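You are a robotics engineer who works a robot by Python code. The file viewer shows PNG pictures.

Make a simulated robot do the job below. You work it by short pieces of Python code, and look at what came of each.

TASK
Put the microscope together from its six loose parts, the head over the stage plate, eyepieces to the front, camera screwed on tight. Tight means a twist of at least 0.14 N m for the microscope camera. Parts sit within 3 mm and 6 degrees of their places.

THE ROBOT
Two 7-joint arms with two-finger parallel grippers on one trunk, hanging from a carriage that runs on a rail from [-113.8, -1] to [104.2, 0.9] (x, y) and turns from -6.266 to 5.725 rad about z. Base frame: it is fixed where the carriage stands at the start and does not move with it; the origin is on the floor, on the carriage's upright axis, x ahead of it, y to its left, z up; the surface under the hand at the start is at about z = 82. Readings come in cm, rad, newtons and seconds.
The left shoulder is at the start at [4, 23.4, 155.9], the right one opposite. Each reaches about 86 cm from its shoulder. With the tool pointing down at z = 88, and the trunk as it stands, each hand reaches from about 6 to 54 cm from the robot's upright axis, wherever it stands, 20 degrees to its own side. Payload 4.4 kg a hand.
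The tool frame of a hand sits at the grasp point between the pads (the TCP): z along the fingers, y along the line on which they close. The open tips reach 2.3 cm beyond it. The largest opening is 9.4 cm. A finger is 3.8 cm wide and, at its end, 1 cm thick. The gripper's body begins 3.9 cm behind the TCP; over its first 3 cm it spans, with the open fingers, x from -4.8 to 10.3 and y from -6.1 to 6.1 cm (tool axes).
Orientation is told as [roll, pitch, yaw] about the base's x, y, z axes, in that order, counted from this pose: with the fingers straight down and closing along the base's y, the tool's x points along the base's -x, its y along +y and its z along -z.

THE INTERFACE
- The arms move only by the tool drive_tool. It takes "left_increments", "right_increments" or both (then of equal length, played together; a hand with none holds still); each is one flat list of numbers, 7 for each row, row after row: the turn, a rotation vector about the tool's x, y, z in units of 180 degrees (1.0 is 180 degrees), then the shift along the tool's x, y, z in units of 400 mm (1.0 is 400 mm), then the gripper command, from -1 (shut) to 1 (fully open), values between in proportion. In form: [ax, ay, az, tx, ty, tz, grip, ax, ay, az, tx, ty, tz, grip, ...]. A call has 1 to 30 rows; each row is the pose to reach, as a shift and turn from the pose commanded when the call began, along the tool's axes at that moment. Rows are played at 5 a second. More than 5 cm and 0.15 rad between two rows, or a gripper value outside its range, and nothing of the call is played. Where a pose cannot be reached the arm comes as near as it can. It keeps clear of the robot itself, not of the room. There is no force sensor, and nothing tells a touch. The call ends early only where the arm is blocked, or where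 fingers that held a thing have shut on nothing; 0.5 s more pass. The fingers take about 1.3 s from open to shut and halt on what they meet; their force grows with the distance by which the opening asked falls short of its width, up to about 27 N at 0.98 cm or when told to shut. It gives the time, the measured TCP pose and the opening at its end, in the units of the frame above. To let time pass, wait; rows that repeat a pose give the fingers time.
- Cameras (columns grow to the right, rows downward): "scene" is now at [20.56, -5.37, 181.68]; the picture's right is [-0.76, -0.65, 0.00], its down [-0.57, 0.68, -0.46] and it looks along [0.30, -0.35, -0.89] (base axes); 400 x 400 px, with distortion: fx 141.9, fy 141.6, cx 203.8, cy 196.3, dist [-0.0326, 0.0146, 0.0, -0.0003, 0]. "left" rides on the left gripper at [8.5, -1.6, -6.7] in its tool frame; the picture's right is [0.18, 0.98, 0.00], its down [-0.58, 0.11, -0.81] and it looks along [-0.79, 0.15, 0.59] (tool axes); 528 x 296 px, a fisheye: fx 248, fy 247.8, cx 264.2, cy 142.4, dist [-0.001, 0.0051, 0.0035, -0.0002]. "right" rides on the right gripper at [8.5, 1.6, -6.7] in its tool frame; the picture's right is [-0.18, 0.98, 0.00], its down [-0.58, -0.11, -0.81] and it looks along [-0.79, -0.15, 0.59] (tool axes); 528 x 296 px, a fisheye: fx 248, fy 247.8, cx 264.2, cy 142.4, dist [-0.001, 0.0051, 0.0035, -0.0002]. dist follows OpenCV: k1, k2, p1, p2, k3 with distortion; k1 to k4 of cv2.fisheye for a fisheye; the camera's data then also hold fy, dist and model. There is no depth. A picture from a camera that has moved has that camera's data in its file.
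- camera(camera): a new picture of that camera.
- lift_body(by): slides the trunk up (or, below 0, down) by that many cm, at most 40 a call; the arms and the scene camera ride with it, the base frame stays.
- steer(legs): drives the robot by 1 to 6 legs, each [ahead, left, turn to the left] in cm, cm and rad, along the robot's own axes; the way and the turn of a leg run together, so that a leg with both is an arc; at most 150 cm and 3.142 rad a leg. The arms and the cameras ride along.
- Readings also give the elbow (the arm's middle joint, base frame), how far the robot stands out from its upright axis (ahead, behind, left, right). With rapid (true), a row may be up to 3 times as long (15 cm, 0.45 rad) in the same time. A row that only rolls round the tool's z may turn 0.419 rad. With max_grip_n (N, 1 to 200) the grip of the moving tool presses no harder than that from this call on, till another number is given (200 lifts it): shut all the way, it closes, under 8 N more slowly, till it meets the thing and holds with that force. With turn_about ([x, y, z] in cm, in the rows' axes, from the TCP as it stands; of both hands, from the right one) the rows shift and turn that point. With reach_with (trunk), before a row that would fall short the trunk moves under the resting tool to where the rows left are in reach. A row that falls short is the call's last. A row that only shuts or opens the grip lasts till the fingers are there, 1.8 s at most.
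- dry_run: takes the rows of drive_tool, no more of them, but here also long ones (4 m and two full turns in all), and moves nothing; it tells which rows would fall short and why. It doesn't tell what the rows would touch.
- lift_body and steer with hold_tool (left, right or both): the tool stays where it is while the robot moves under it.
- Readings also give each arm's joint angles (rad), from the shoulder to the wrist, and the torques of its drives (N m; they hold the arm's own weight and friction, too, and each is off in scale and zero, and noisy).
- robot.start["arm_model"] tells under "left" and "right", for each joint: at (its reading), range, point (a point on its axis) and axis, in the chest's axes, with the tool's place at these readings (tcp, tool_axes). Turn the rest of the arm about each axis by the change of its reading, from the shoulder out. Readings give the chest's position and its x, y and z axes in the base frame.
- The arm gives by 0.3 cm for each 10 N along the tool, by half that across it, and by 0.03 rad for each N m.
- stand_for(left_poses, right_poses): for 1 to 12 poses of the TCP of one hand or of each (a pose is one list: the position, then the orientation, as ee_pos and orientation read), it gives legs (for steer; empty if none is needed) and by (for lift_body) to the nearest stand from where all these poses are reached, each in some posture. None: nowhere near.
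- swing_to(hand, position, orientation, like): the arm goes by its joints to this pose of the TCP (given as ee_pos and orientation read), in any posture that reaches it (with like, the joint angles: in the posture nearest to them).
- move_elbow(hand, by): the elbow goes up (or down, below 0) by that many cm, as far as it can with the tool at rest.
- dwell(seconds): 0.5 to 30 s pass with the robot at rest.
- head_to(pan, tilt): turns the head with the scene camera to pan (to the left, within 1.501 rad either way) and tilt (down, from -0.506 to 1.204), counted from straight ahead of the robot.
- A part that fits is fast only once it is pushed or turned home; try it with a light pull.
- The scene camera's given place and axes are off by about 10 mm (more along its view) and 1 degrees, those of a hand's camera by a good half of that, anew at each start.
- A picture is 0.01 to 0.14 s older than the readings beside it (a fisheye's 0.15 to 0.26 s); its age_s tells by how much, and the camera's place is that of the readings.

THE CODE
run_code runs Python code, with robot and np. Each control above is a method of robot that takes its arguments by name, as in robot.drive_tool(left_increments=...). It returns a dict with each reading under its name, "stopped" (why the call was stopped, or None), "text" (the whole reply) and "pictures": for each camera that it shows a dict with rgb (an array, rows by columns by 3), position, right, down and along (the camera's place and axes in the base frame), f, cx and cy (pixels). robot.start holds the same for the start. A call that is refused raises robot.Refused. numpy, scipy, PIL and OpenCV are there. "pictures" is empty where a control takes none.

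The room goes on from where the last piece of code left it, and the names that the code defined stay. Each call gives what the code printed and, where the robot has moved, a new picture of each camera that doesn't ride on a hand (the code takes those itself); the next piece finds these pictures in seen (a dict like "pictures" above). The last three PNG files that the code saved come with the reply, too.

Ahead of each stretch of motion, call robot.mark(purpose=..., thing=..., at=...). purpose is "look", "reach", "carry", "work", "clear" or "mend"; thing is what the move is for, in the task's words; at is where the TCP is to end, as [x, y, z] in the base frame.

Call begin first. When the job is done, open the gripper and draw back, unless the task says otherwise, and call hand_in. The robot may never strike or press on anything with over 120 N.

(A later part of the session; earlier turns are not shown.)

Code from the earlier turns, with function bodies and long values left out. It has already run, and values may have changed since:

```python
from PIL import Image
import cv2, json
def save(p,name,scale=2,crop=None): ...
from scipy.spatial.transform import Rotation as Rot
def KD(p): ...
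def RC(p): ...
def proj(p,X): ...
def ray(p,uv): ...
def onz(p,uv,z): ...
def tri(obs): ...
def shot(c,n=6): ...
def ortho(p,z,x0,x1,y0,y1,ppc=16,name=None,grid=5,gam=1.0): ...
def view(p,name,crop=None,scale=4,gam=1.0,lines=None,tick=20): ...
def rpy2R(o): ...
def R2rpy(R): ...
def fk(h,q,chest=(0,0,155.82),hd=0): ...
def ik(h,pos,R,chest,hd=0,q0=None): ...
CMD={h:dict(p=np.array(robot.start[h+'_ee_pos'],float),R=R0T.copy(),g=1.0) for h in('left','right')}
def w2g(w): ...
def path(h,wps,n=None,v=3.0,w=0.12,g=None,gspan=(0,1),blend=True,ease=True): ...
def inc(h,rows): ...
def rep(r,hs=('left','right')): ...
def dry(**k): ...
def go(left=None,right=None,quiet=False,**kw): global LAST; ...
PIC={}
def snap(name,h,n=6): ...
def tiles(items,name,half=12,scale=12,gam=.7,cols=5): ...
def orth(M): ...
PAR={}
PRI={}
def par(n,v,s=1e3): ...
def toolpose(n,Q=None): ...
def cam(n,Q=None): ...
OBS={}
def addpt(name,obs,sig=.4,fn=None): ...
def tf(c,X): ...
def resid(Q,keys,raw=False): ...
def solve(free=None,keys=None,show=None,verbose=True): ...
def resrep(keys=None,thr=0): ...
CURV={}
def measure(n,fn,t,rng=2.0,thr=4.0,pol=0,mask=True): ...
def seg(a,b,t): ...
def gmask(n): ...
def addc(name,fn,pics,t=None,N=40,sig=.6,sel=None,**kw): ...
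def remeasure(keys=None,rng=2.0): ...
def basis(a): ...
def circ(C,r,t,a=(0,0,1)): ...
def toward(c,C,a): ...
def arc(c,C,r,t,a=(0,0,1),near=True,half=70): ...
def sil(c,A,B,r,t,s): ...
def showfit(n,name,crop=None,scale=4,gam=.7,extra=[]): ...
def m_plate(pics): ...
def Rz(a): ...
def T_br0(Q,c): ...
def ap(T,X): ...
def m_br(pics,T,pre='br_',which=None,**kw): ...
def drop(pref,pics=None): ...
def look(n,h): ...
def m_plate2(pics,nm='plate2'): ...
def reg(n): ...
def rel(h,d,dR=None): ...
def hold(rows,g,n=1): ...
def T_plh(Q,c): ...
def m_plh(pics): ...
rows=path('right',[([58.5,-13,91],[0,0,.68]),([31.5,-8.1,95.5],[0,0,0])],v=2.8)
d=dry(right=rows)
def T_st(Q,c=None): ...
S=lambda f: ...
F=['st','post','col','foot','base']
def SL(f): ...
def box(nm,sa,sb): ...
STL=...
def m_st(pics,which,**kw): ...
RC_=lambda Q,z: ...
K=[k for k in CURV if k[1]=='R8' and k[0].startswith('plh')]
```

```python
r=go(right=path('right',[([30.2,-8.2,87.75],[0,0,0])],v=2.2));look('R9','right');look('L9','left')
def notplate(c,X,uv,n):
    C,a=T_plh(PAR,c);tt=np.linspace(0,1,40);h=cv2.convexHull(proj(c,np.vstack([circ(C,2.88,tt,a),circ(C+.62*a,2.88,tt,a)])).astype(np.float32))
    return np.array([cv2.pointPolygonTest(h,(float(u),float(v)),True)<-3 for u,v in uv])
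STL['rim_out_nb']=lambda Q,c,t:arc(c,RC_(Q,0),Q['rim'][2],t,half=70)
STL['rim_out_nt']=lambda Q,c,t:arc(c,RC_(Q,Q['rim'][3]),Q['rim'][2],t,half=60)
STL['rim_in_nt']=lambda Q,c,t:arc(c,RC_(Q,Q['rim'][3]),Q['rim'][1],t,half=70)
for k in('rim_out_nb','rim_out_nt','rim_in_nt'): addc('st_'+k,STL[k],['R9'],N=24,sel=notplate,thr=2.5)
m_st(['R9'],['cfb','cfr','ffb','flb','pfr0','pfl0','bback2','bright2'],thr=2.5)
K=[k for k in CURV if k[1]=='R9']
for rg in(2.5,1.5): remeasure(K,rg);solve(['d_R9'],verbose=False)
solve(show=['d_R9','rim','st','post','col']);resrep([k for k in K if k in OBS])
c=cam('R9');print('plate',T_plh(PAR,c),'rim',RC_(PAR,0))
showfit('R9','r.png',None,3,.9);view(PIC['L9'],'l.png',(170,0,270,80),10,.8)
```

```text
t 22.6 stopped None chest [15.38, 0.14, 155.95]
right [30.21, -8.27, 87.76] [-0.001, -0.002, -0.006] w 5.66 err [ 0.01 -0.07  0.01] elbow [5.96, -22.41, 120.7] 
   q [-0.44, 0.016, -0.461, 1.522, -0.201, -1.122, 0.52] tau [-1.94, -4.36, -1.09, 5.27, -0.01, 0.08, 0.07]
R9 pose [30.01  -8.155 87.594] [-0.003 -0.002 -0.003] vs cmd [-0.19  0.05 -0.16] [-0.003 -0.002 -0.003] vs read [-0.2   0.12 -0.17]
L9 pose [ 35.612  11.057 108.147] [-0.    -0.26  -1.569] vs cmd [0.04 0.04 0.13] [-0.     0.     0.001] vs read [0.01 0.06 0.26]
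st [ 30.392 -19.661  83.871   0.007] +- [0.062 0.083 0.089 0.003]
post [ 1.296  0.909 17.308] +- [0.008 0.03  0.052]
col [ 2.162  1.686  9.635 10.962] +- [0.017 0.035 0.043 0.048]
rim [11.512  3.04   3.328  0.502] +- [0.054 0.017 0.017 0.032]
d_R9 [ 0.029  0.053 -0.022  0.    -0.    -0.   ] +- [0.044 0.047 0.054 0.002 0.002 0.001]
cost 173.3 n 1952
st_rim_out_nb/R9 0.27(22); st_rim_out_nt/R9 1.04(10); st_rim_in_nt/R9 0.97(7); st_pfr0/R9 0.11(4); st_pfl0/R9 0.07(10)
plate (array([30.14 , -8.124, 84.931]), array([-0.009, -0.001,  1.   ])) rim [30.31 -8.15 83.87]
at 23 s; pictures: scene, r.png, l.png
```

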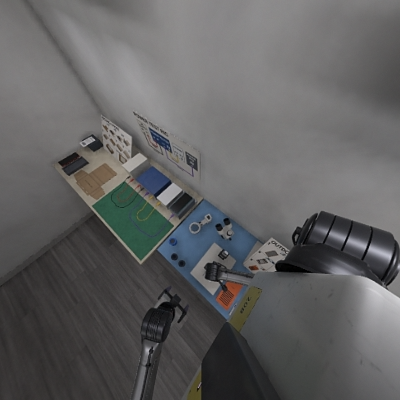

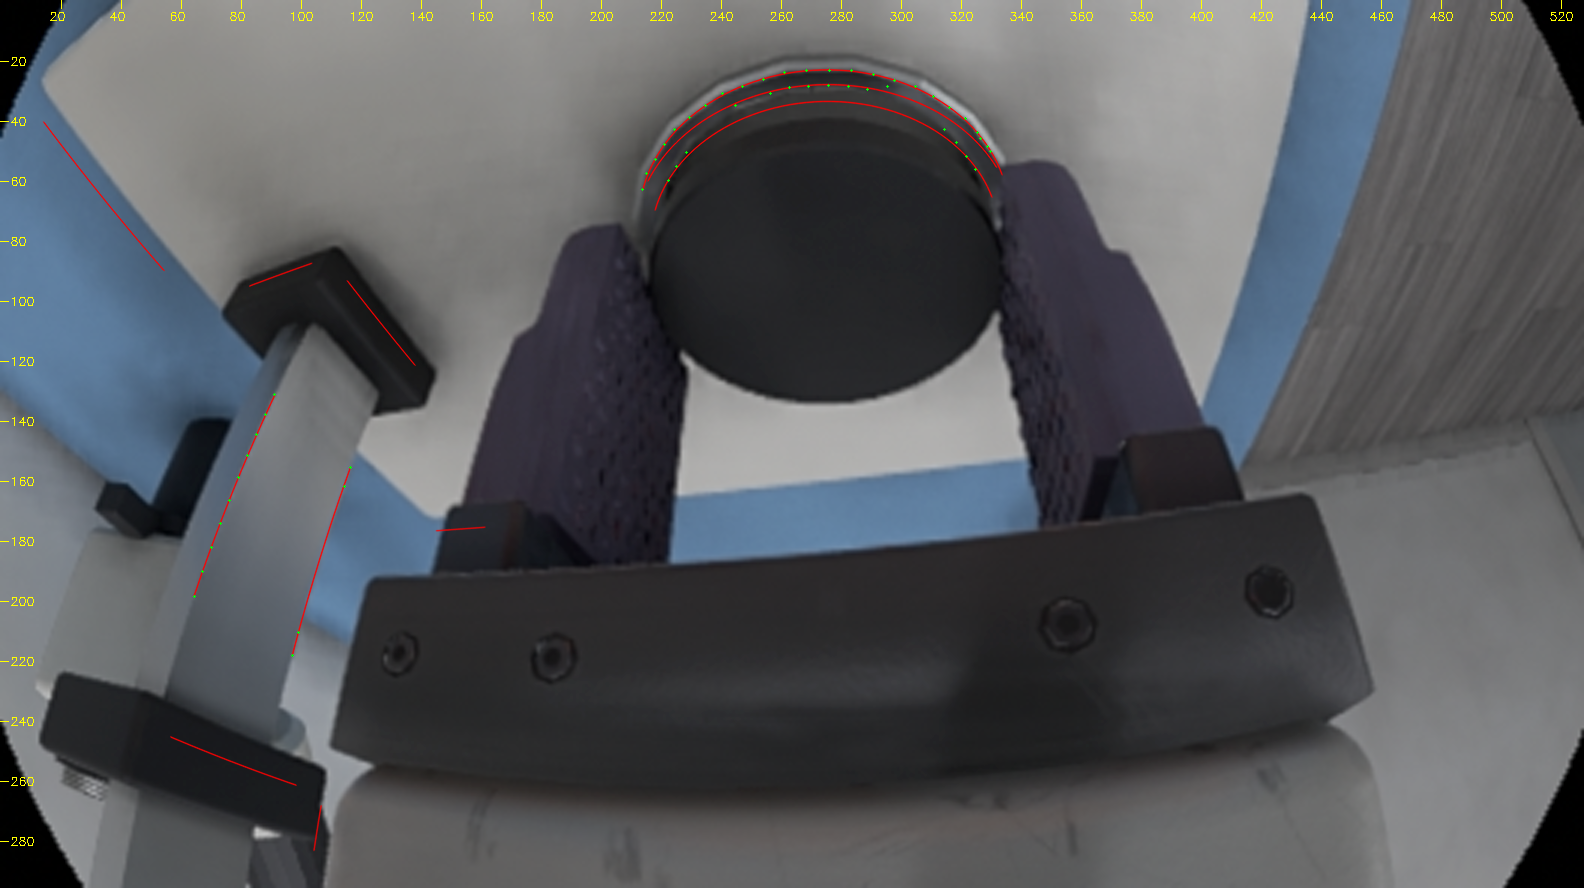

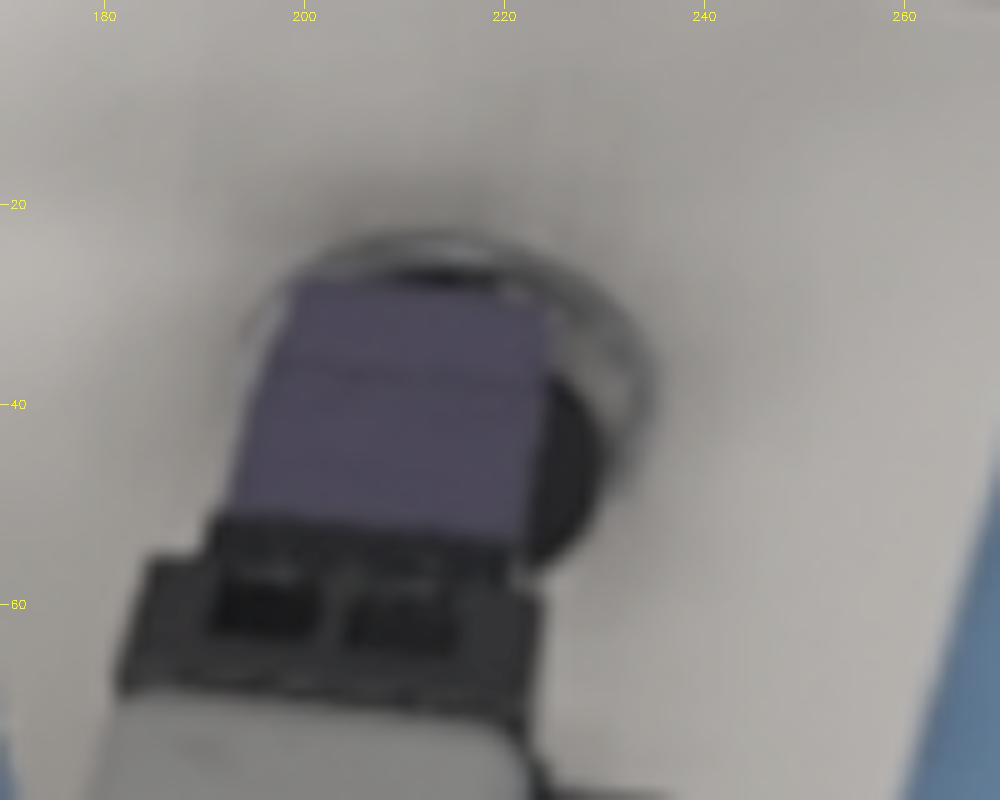

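```python
def reg(n): par('d_'+n,np.zeros(6),np.r_[[.12]*3,[.002]*3])
for n in list(PAR):
    if n.startswith('d_'): PRI[n]=(np.zeros(6),np.r_[[.12]*3,[.002]*3])
for k in [k for k in OBS if k[1]=='R9']: del OBS[k]
def more(name,obs,sig=.7):
    f=[o['fn'] for k,o in OBS.items() if k[0]==name][0];addpt(name,obs,sig,f)
more('p_f1',dict(R9=(112,81.5)));more('p_f2',dict(R9=(144.7,125)));more('p_f3',dict(R9=(141.3,135)));more('p_b2',dict(R9=(13.3,25.7)));more('p_c1',dict(R9=(108.5,256.5)));more('p_c3',dict(R9=(54.5,232)))
PAR['rim'][3]=.4
for i in range(3): solve(['d_R9'],verbose=False)
solve(show=['d_R9'])
m_st(['R9'],['bright','bfront','clb'],sel=notplate)
K=[k for k in CURV if k[1]=='R9']
for rg in(1.5,1.2): remeasure(K,rg);solve(verbose=False)
solve(show=[n for n in PAR if n[:2] in('d_','m_')]+['rim','st','post','col','plh','zt']);resrep([k for k in OBS if k[1]=='R9'])
c=cam('R9');print('plate',T_plh(PAR,c),'rim',RC_(PAR,0))
C,a=T_plh(PAR,c);tt=np.linspace(0,1,50)
showfit('R9','r.png',None,3,.9);view(cam('L9'),'l.png',(170,0,270,80),10,.8,lines=[circ(C,2.87,tt,a),circ(C+.6*a,2.87,tt,a),(circ(RC_(PAR,.4),3.33,tt),(0,255,0))])
```

```text
d_R9 [ 0.02  -0.025  0.251 -0.001  0.     0.001] +- [0.077 0.084 0.071 0.002 0.002 0.002]
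cost 166.0 n 1911
m_left [-0.019 -0.15   0.26  -0.01  -0.004 -0.007] +- [0.063 0.035 0.074 0.002 0.002 0.002]
m_right [-0.389 -0.541 -0.099 -0.     0.001  0.007] +- [0.054 0.034 0.075 0.001 0.001 0.002]
m_scene [ 0.544  0.28   0.156 -0.006  0.016 -0.007] +- [1.016 1.048 0.725 0.01  0.01  0.007]
d_L0 [-0.043  0.028  0.044  0.002 -0.001 -0.003] +- [0.073 0.066 0.077 0.002 0.002 0.002]
d_L1 [ 0.095  0.066 -0.089 -0.002  0.001  0.003] +- [0.067 0.076 0.066 0.002 0.001 0.002]
d_R0 [ 0.029 -0.051  0.03  -0.002 -0.     0.   ] +- [0.077 0.081 0.076 0.001 0.002 0.001]
d_R1 [ 0.027  0.008  0.035 -0.001 -0.002  0.   ] +- [0.056 0.06  0.06  0.001 0.002 0.001]
zt [81.896] +- [0.089]
d_L2 [ 0.01   0.134 -0.034  0.002  0.001  0.   ] +- [0.072 0.084 0.074 0.002 0.001 0.002]
d_R2 [ 0.034  0.043  0.02   0.001  0.001 -0.   ] +- [0.059 0.059 0.057 0.002 0.002 0.001]
d_R3 [-0.065 -0.111  0.024 -0.001 -0.     0.002] +- [0.046 0.056 0.047 0.001 0.002 0.001]
d_L3 [ 0.  0. -0.  0.  0. -0.] +- [0.12  0.12  0.12  0.002 0.002 0.002]
d_R4 [-0.231 -0.011  0.029  0.003  0.003 -0.   ] +- [0.048 0.049 0.048 0.001 0.002 0.001]
d_L4 [ 0.  0.  0.  0.  0. -0.] +- [0.12  0.12  0.12  0.002 0.002 0.002]
d_R5 [-0.02   0.039 -0.127  0.001  0.    -0.002] +- [0.049 0.053 0.05  0.002 0.002 0.002]
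d_R6 [-0.023  0.039 -0.078 -0.     0.    -0.   ] +- [0.052 0.056 0.051 0.002 0.002 0.002]
d_L6 [-0.  0. -0.  0. -0. -0.] +- [0.12  0.12  0.12  0.002 0.002 0.002]
d_R7 [ 0. -0.  0. -0. -0. -0.] +- [0.12  0.12  0.12  0.002 0.002 0.002]
plh [-0.091 -0.018  2.646  0.005 -0.005] +- [0.063 0.02  0.084 0.008 0.006]
d_R8 [ 0.183 -0.201 -0.147 -0.002 -0.001  0.001] +- [0.058 0.077 0.055 0.002 0.001 0.002]
d_L8 [-0.     0.045 -0.032  0.     0.    -0.   ] +- [0.076 0.098 0.094 0.002 0.002 0.002]
st [ 30.423 -19.815  83.727   0.004] +- [0.075 0.116 0.113 0.003]
post [ 1.306  0.902 17.319] +- [0.008 0.03  0.068]
col [ 2.169  1.696  9.614 10.945] +- [0.016 0.034 0.042 0.053]
rim [11.582  3.035  3.361  0.383] +- [0.057 0.019 0.018 0.026]
d_R9 [ 0.015 -0.022  0.331  0.     0.001 -0.   ] +- [0.062 0.077 0.065 0.002 0.002 0.002]
d_L9 [0. 0. 0. 0. 0. 0.] +- [0.12  0.12  0.12  0.002 0.002 0.002]
cost 186.6 n 2028
p_f1/R9 [ 0.5 -0.6]; p_f2/R9 [ 0.4 -1.8]; p_f3/R9 [-0.5 -0.1]; p_b2/R9 [-0.3  1.9]; p_c1/R9 [ 0.3 -0.6]; p_c3/R9 [-7.  -2.6]; st_rim_out_nb/R9 0.59(21); st_rim_out_nt/R9 0.26(24); st_rim_in_nt/R9 0.70(14); st_cfb/R9 0.23(6); st_ffb/R9 0.08(6); st_flb/R9 0.16(6); st_pfr0/R9 0.12(4); st_pfl0/R9 0.13(10); st_bback2/R9 0.09(10); st_bright/R9 0.47(2); st_bfront/R9 0.10(8); st_clb/R9 0.09(6)
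plate (array([30.121, -8.202, 85.279]), array([-0.007, -0.003,  1.   ])) rim [30.371 -8.233 83.727]
at 23 s; pictures: r.png, l.png
```

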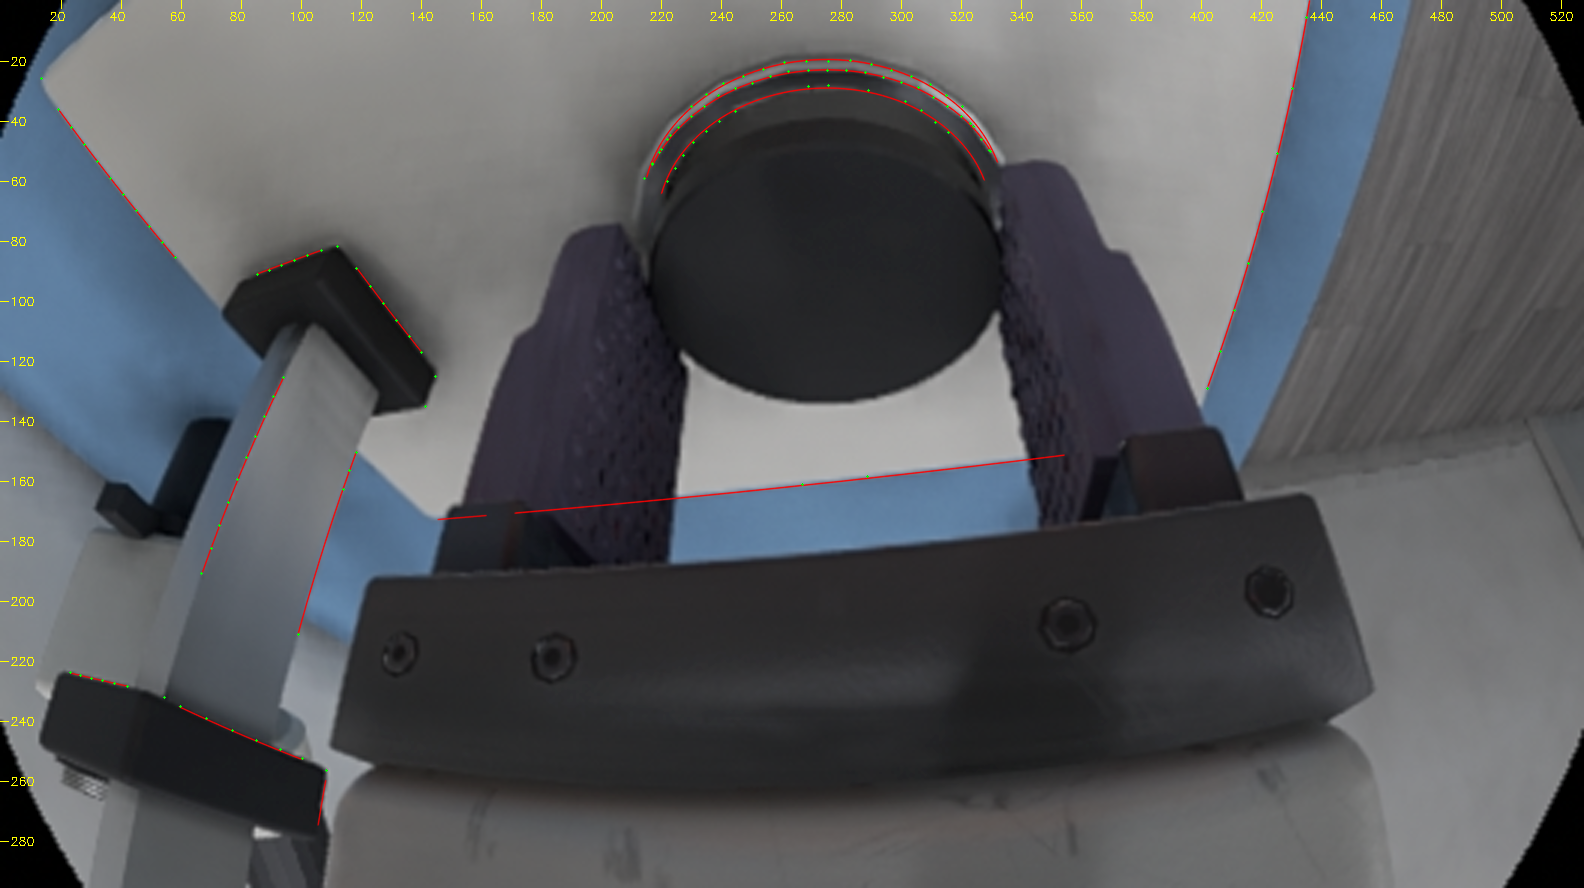

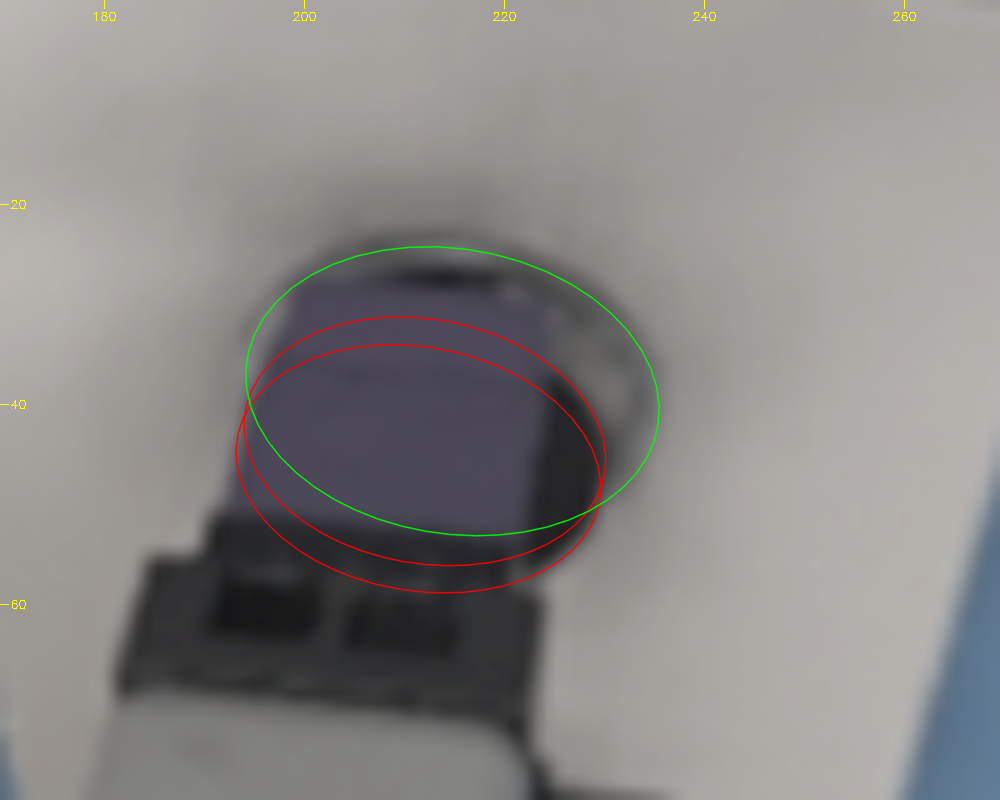

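```python
for i in range(4):
    r=robot.camera(camera='right');p=r['pictures']['right']
    a=cv2.cvtColor(PIC['R9']['rgb'],cv2.COLOR_RGB2GRAY)[60:150,60:155].astype(np.float32);b=cv2.cvtColor(p['rgb'],cv2.COLOR_RGB2GRAY)[60:150,60:155].astype(np.float32)
    print(p['age_s'],p['position'],PIC['R9']['position'],cv2.findTransformECC(a,b,np.eye(2,3,dtype=np.float32),cv2.MOTION_TRANSLATION)[1][:,2], [k for k in r])
```

```text
0.243 [21.48 -6.53 94.27] [21.48 -6.53 94.27] [0.004 0.003] ['stopped', 'text', 'taken', 'pictures']
0.243 [21.48 -6.53 94.27] [21.48 -6.53 94.27] [ 0.005 -0.002] ['stopped', 'text', 'taken', 'pictures']
0.243 [21.48 -6.53 94.27] [21.48 -6.53 94.27] [-0.01   0.008] ['stopped', 'text', 'taken', 'pictures']
0.243 [21.48 -6.53 94.27] [21.48 -6.53 94.27] [-0.01   0.007] ['stopped', 'text', 'taken', 'pictures']
at 23 s; pictures: none, as the robot has not moved
```

```python
del OBS[('p_c3','R9')],OBS[('p_b2','R9')],OBS[('p_f2','R9')]
def settle(rows,n=1): return rows+[rows[-1]]*n
r=go(right=settle(path('right',[rel('right',[.25,-.03,-.5]),rel('right',[.25,-.03,-1.1])],n=4),1));look('R10','right');look('L10','left')
m_st(['R10'],['cfb','clb','ffb','flb','pfr0','pfl0','bback2','bright','bfront'],thr=2.5,sel=notplate);m_plh(['R10'])
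K=[k for k in CURV if k[1]=='R10']
for rg in(5,3,1.5): remeasure(K,rg);solve(['d_R10'],verbose=False)
solve(['d_R10']);resrep([k for k in K if k in OBS])
c=cam('R10');print('plate',T_plh(PAR,c),'rim',RC_(PAR,0),'tool-cmd',toolpose('R10')[0]-CMD['right']['p'])
showfit('R10','r.png',None,3,.9,extra=[(STL[k](PAR,c,tt),(0,255,255)) for k in('rim_out_nb','rim_out_nt','rim_in_nt')])
```

```text
t 23.7 stopped None chest [15.34, 0.1, 155.97]
right [30.34, -8.43, 86.85] [-0.004, 0.003, -0.002] w 5.66 err [-0.11 -0.2   0.2 ] elbow [6.72, -21.94, 120.39] 
   q [-0.421, 0.01, -0.457, 1.477, -0.197, -1.101, 0.52] tau [-0.27, -4.97, -0.97, 4.28, 0.02, 0.72, 0.15]
R10 pose [30.352 -8.142 86.78 ] [-0.005  0.001 -0.001] vs cmd [-0.1   0.09  0.13] [-0.005  0.001 -0.001] vs read [ 0.01  0.29 -0.07]
L10 pose [ 35.559  11.005 108.121] [-0.001 -0.261 -1.569] vs cmd [-0.01 -0.01  0.11] [-0.001  0.001  0.001] vs read [0.02 0.06 0.26]
d_R10 [-0.084 -0.011 -0.046  0.001 -0.002 -0.002] +- [0.022 0.018 0.012 0.001 0.002 0.002]
cost 14.2 n 85
st_cfb/R10 0.12(6); st_clb/R10 0.10(6); st_ffb/R10 0.16(6); st_flb/R10 0.21(6); st_pfr0/R10 0.20(6); st_pfl0/R10 0.24(10); st_bback2/R10 0.07(10); st_bright/R10 0.55(5); st_bfront/R10 0.09(8); plh_far/R10 1.15(7); plh_near/R10 0.83(9)
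plate (array([30.362, -8.181, 84.089]), array([-0.006, -0.002,  1.   ])) rim [30.371 -8.233 83.727] tool-cmd [-0.182  0.077  0.085]
at 24 s; pictures: scene, r.png
```

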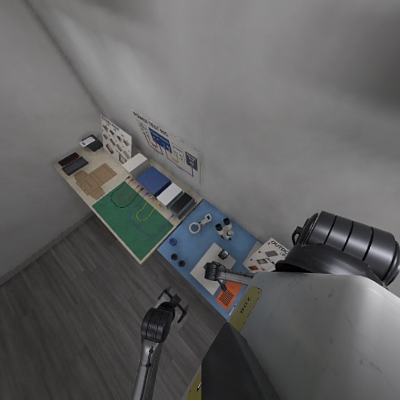

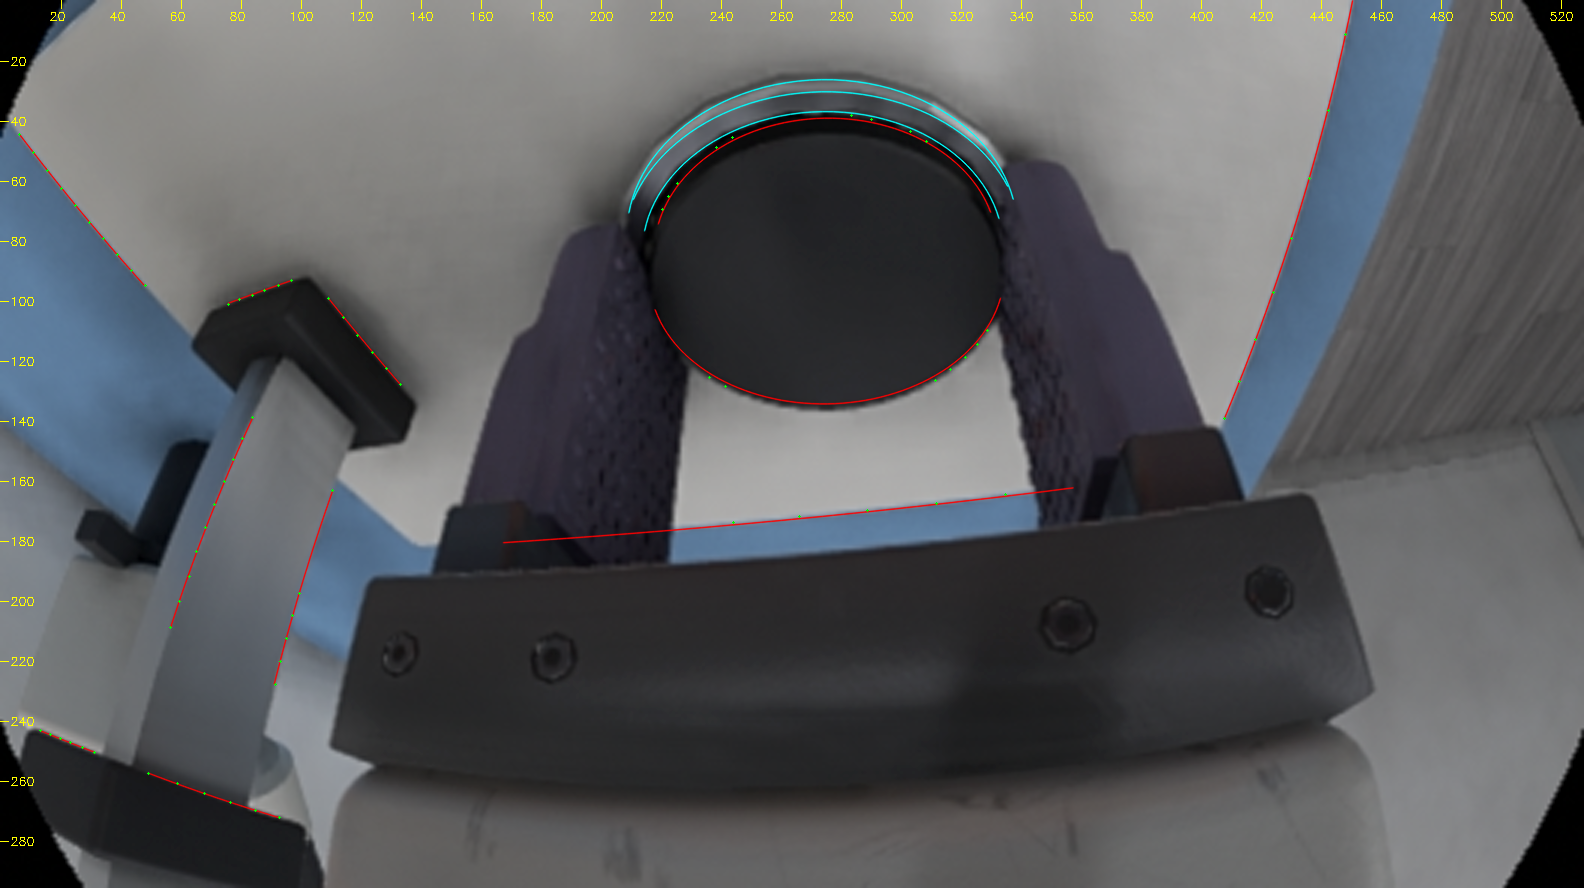

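```python
drop('plh',['R10'])
a=view(PIC['R9'],None,(200,10,350,145),5,.45,tick=10);b=view(PIC['R10'],None,(200,10,350,145),5,.45,tick=10);Image.fromarray(np.hstack([a,b])).save('a.png')
C,a=T_plh(PAR,cam('R10'))
a1=view(cam('L10'),None,(185,15,245,65),12,.6,tick=10);b=view(cam('L10'),None,(185,15,245,65),12,.6,lines=[circ(C+.6*a,2.87,tt,a),(circ(RC_(PAR,.4),3.33,tt),(0,255,0))],tick=10);Image.fromarray(np.hstack([a1,b])).save('b.png')
```

```text
at 24 s; pictures: a.png, b.png
```

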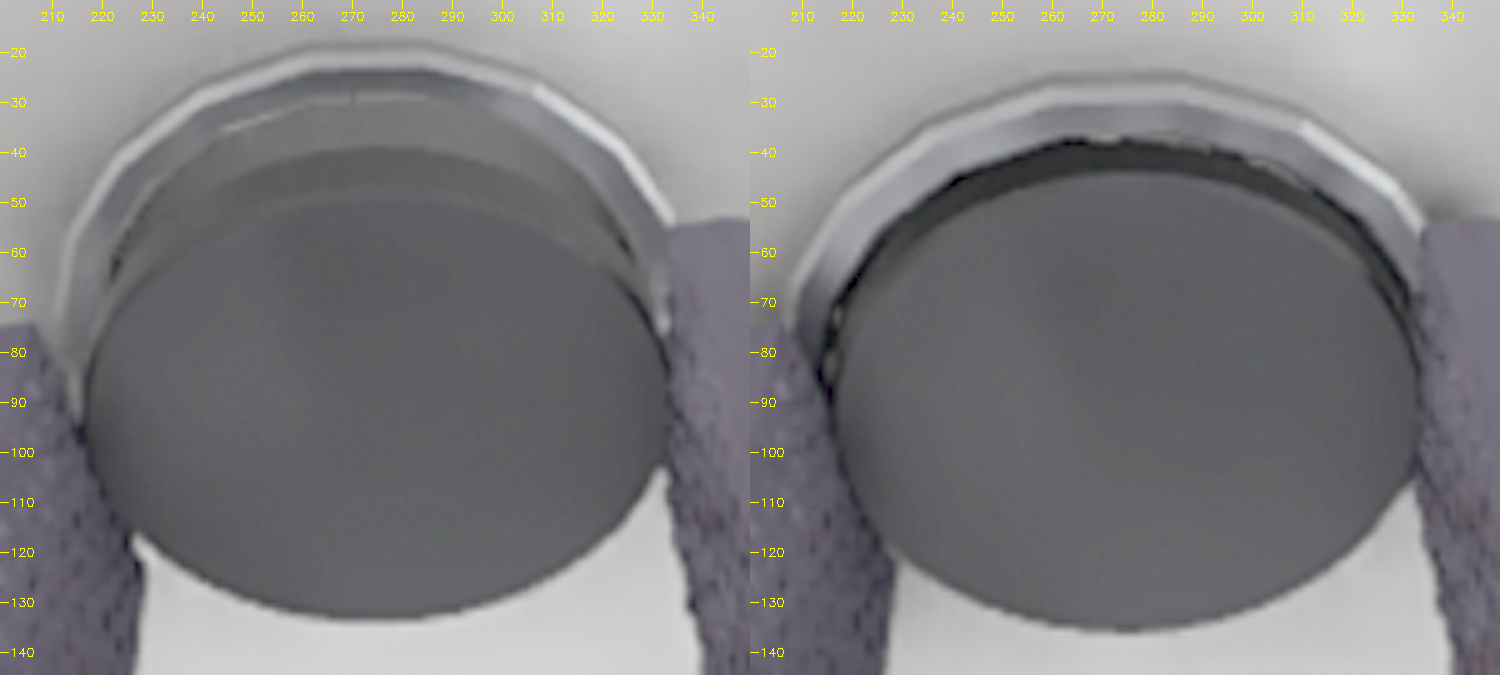

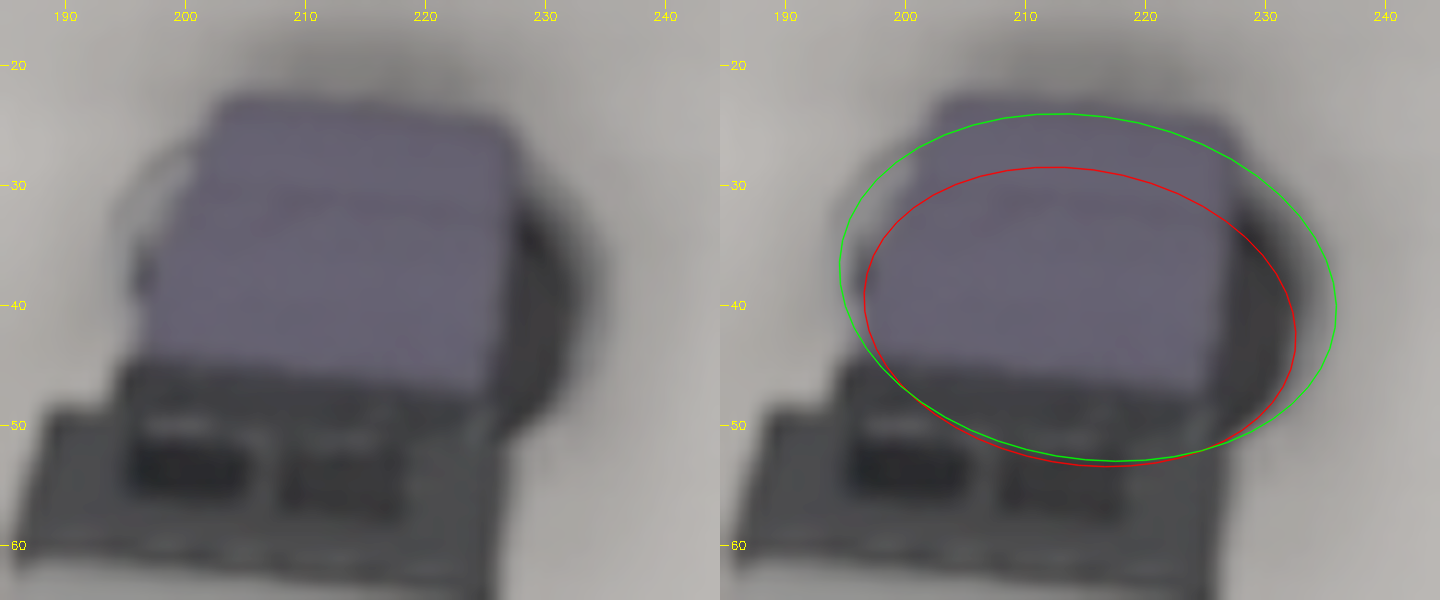

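```python
robot.mark(purpose='work',thing='stage plate',at=[30.2,-8.2,86.45])
r=go(right=settle(path('right',[rel('right',[-.2,-.03,0]),rel('right',[-.2,-.03,-.33])],n=4,blend=False,ease=False),1));look('R11','right');look('L11','left')
def fitpic(n,free=None,rgs=(4,2.5,1.5),show=True):
    K=[k for k in CURV if k[1]==n];free=free or ['d_'+n]
    for i,rg in enumerate(rgs): remeasure(K,rg);solve(free,[k for k in OBS if k[1]==n],verbose=show and i==len(rgs)-1)
    if show: resrep([k for k in OBS if k[1]==n])
m_st(['R11'],['cfb','clb','ffb','flb','pfr0','pfl0','bback2','bright','bfront'],thr=2.5,sel=notplate);fitpic('R11')
c=cam('R11');print('plate',T_plh(PAR,c),'rim',RC_(PAR,0),'tool',toolpose('R11')[0],'tool-cmd',toolpose('R11')[0]-CMD['right']['p'])
a=view(PIC['R10'],None,(200,10,350,145),5,.45,tick=10);b=view(PIC['R11'],None,(200,10,350,145),5,.45,tick=10);Image.fromarray(np.hstack([a,b])).save('a.png')
a1=view(cam('L10'),None,(185,15,245,65),12,.6,tick=10);b=view(cam('L11'),None,(185,15,245,65),12,.6,tick=10);Image.fromarray(np.hstack([a1,b])).save('b.png')
```

```text
t 24.8 stopped None chest [15.38, 0.1, 155.96]
right [30.18, -8.29, 86.72] [-0.002, -0.001, -0.006] w 5.66 err [-0.07 -0.03  0.4 ] elbow [6.72, -21.94, 120.39] 
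   q [-0.422, 0.01, -0.457, 1.475, -0.197, -1.094, 0.522] tau [-2.15, -4.31, -0.83, 1.69, 0.19, 0.38, 0.05]
R11 pose [30.386 -8.178 86.632] [-0.002 -0.003 -0.004] vs cmd [0.14 0.08 0.31] [-0.002 -0.003 -0.004] vs read [ 0.21  0.11 -0.09]
L11 pose [ 35.611  10.994 108.124] [-0.    -0.261 -1.569] vs cmd [ 0.04 -0.02  0.11] [-0.001  0.     0.001] vs read [0.01 0.06 0.25]
d_R11 [-0.12   0.019  0.007 -0.001 -0.001 -0.001] +- [0.021 0.018 0.011 0.001 0.001 0.002]
cost 3.4 n 67
st_cfb/R11 0.11(6); st_clb/R11 0.18(6); st_ffb/R11 0.21(6); st_flb/R11 0.23(6); st_pfr0/R11 0.11(5); st_pfl0/R11 0.25(9); st_bback2/R11 0.06(10); st_bright/R11 0.31(5); st_bfront/R11 0.11(8)
plate (array([30.369, -8.187, 83.994]), array([-0.009, -0.002,  1.   ])) rim [30.371 -8.233 83.727] tool [30.267 -8.16  86.639] tool-cmd [0.017 0.1   0.319]
at 25 s; pictures: scene, a.png, b.png
```

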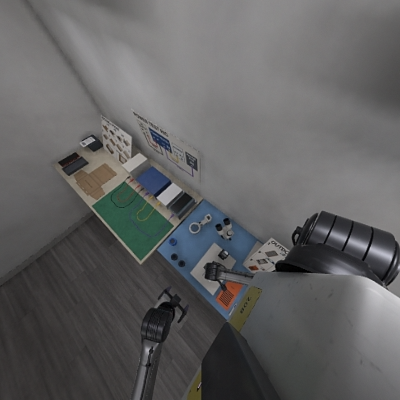

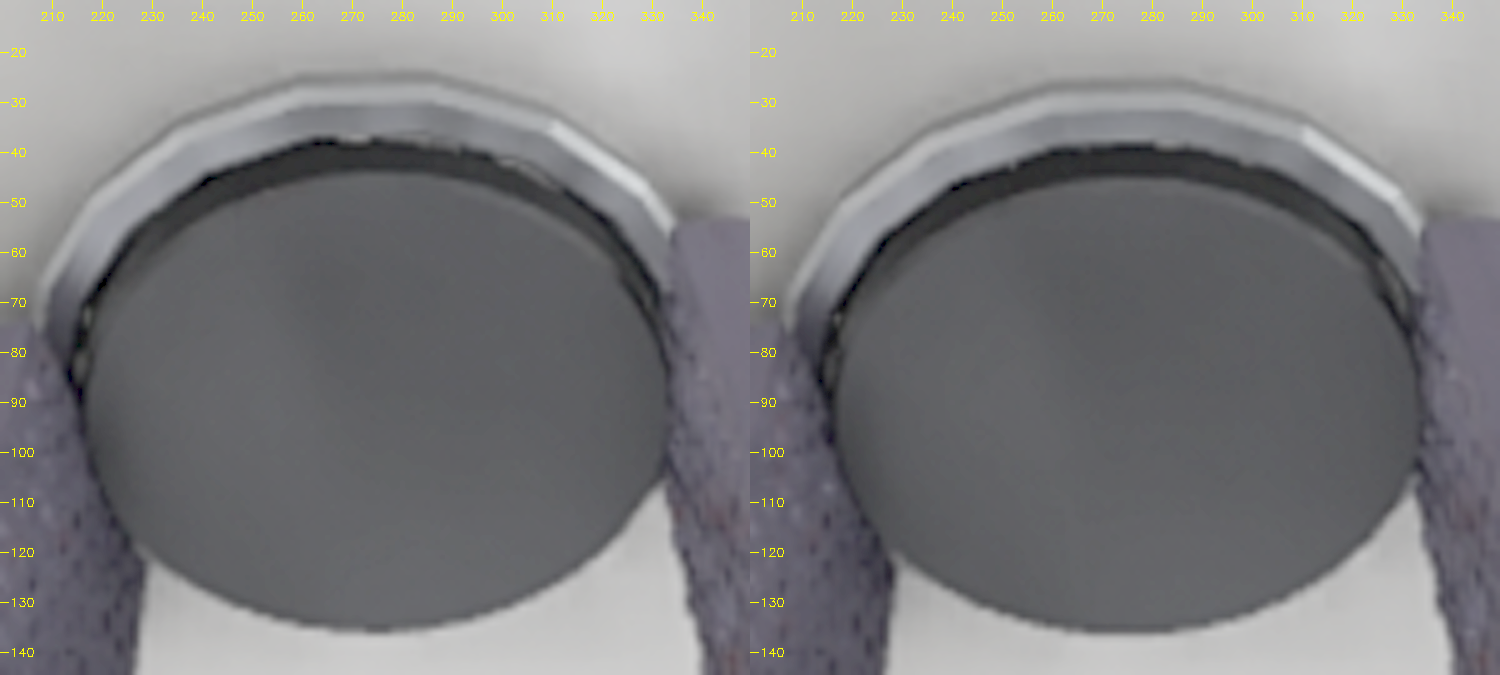

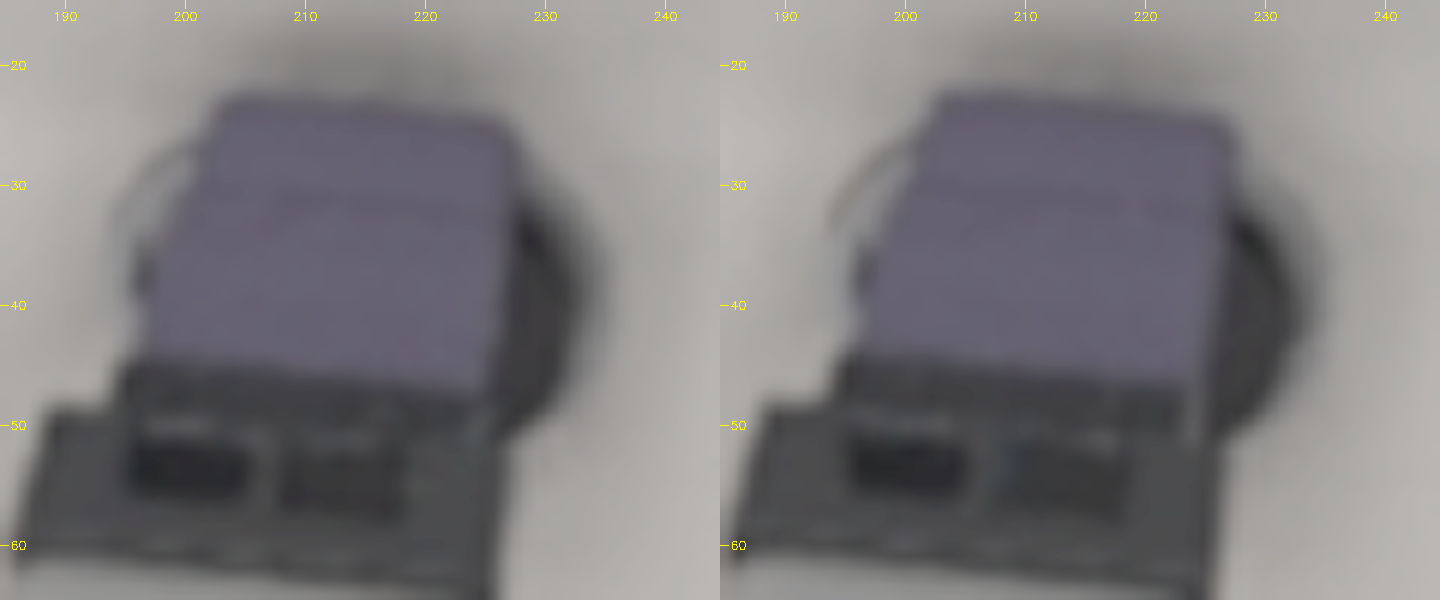

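```python
par('plt',[30.35,-8.2,84.55,-.09,0])
ax=lambda v:np.array([v[0],v[1],1.])
addc('plt_far',lambda Q,c,t:arc(c,Q['plt'][:3],Q['plate'][3],t,ax(Q['plt'][3:]),near=False,half=70),['R11'],N=24)
addc('plt_near',lambda Q,c,t:arc(c,Q['plt'][:3],Q['plate'][3]-.03,t,ax(Q['plt'][3:]),near=True,half=45),['R11'],N=24,thr=2)
K=[k for k in CURV if k[0].startswith('plt')]
for rg in(3,1.5): remeasure(K,rg);solve(['plt'],K)
c=cam('R11');resrep(K)
showfit('R11','a.png',(200,10,350,145),8,.45,extra=[(STL[k](PAR,c,tt),(0,255,255)) for k in('rim_out_nb','rim_out_nt','rim_in_nt')])
print(RC_(PAR,0),PAR['rim'])
print(onz(c,[(275,38.5),(275,31)],84.11),onz(c,[(275,25)],83.73))
print(onz(cam('R8'),[(267,37.2),(267,40.3)],84.11))
```

```text
plt [30.271 -8.184 84.749 -0.054 -0.003] +- [0.056 0.012 0.068 0.012 0.006]
cost 0.7 n 49
plt [30.264 -8.183 84.757 -0.053 -0.003] +- [0.057 0.012 0.07  0.012 0.006]
cost 0.8 n 49
plt_far/R11 0.13(21); plt_near/R11 0.10(23)
[30.371 -8.233 83.727] [11.582  3.035  3.361  0.383]
[[27.424 -7.685 84.11 ]
 [27.062 -7.622 84.11 ]] [[26.972 -7.594 83.73 ]]
[[33.371 -8.808 84.11 ]
 [33.663 -8.863 84.11 ]]
at 25 s; pictures: a.png
```

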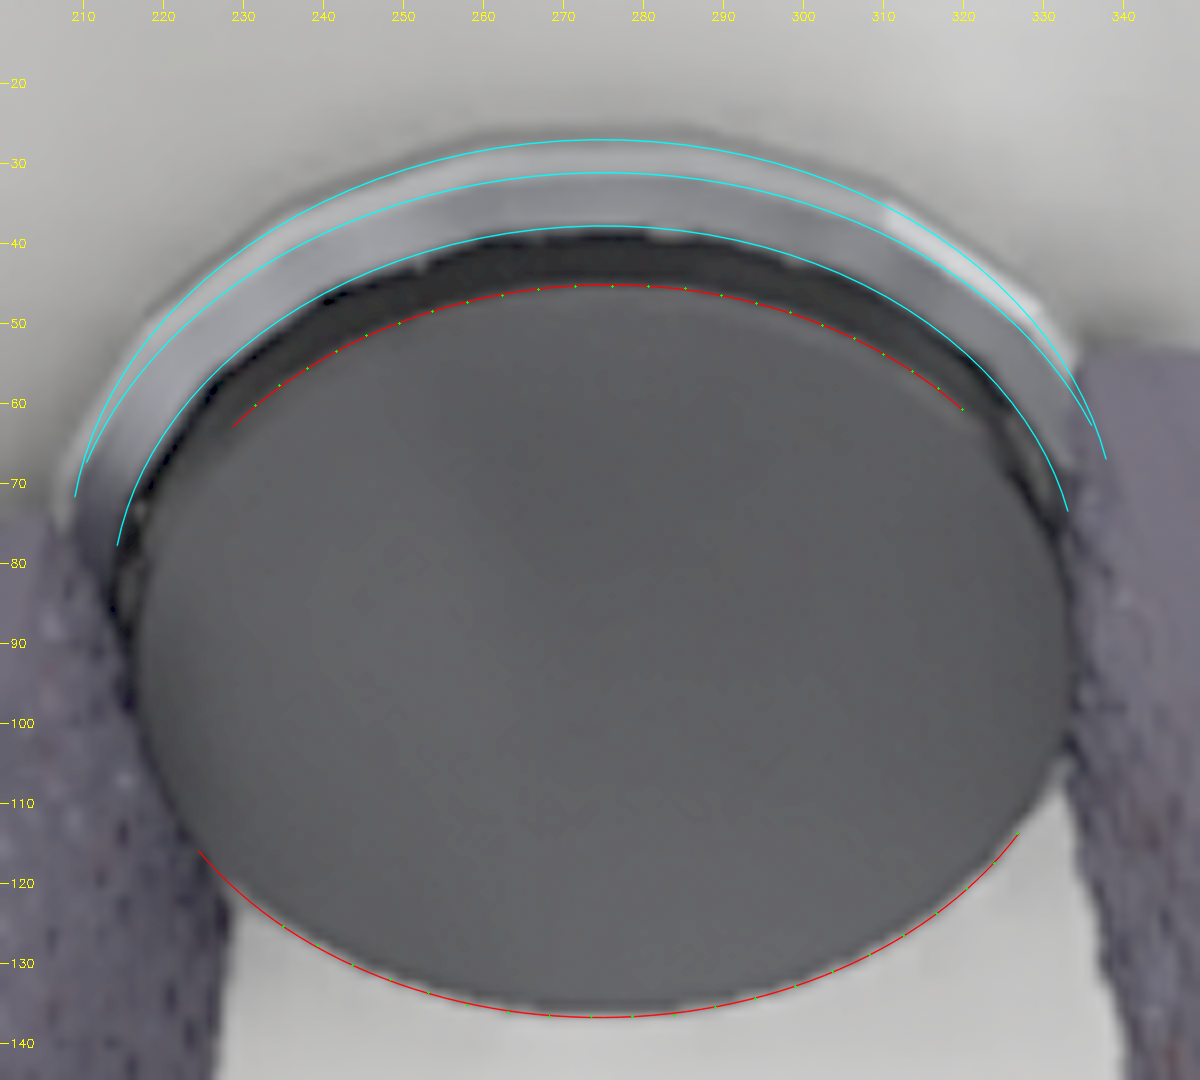

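```python
drop('plt')
robot.mark(purpose='mend',thing='stage plate',at=[30.1,-8.2,86.8])
r=go(right=settle(path('right',[rel('right',[-.03,0,.55])],n=2,ease=False),2));look('R12','right');look('L12','left')
m_st(['R12'],['cfb','clb','ffb','flb','pfr0','pfl0','bback2','bright','bfront'],thr=2.5,sel=notplate);fitpic('R12')
print('tool',toolpose('R12')[0],'tool-cmd',toolpose('R12')[0]-CMD['right']['p'])
a=view(PIC['R11'],None,(200,10,350,145),5,.45,tick=10);b=view(PIC['R12'],None,(200,10,350,145),5,.45,tick=10);Image.fromarray(np.hstack([a,b])).save('a.png')
a1=view(cam('L11'),None,(185,15,245,65),12,.6,tick=10);b=view(cam('L12'),None,(185,15,245,65),12,.6,tick=10);Image.fromarray(np.hstack([a1,b])).save('b.png')
```

```text
t 25.7 stopped None chest [15.37, 0.13, 155.94]
right [30.36, -8.38, 86.93] [-0.002, -0.001, -0.005] w 5.66 err [ 0.14 -0.12  0.06] elbow [6.41, -22.0, 120.68] 
   q [-0.426, 0.01, -0.457, 1.482, -0.199, -1.098, 0.522] tau [-2.3, -4.04, -1.12, 5.32, 0.03, 0.06, 0.04]
R12 pose [30.291 -8.067 86.722] [-0.004 -0.002 -0.002] vs cmd [ 0.07  0.19 -0.15] [-0.004 -0.002 -0.002] vs read [-0.07  0.31 -0.21]
L12 pose [ 35.612  11.056 108.169] [-0.    -0.26  -1.569] vs cmd [0.04 0.04 0.15] [-0.     0.     0.001] vs read [0.02 0.07 0.26]
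d_R12 [-0.137 -0.061 -0.064 -0.001 -0.001 -0.002] +- [0.022 0.018 0.012 0.001 0.002 0.002]
cost 5.2 n 68
st_cfb/R12 0.11(6); st_clb/R12 0.21(6); st_ffb/R12 0.22(6); st_flb/R12 0.30(6); st_pfr0/R12 0.12(6); st_pfl0/R12 0.17(9); st_bback2/R12 0.08(10); st_bright/R12 0.50(5); st_bfront/R12 0.16(8)
tool [30.154 -8.128 86.658] tool-cmd [-0.066  0.132 -0.212]
at 26 s; pictures: scene, a.png, b.png
```

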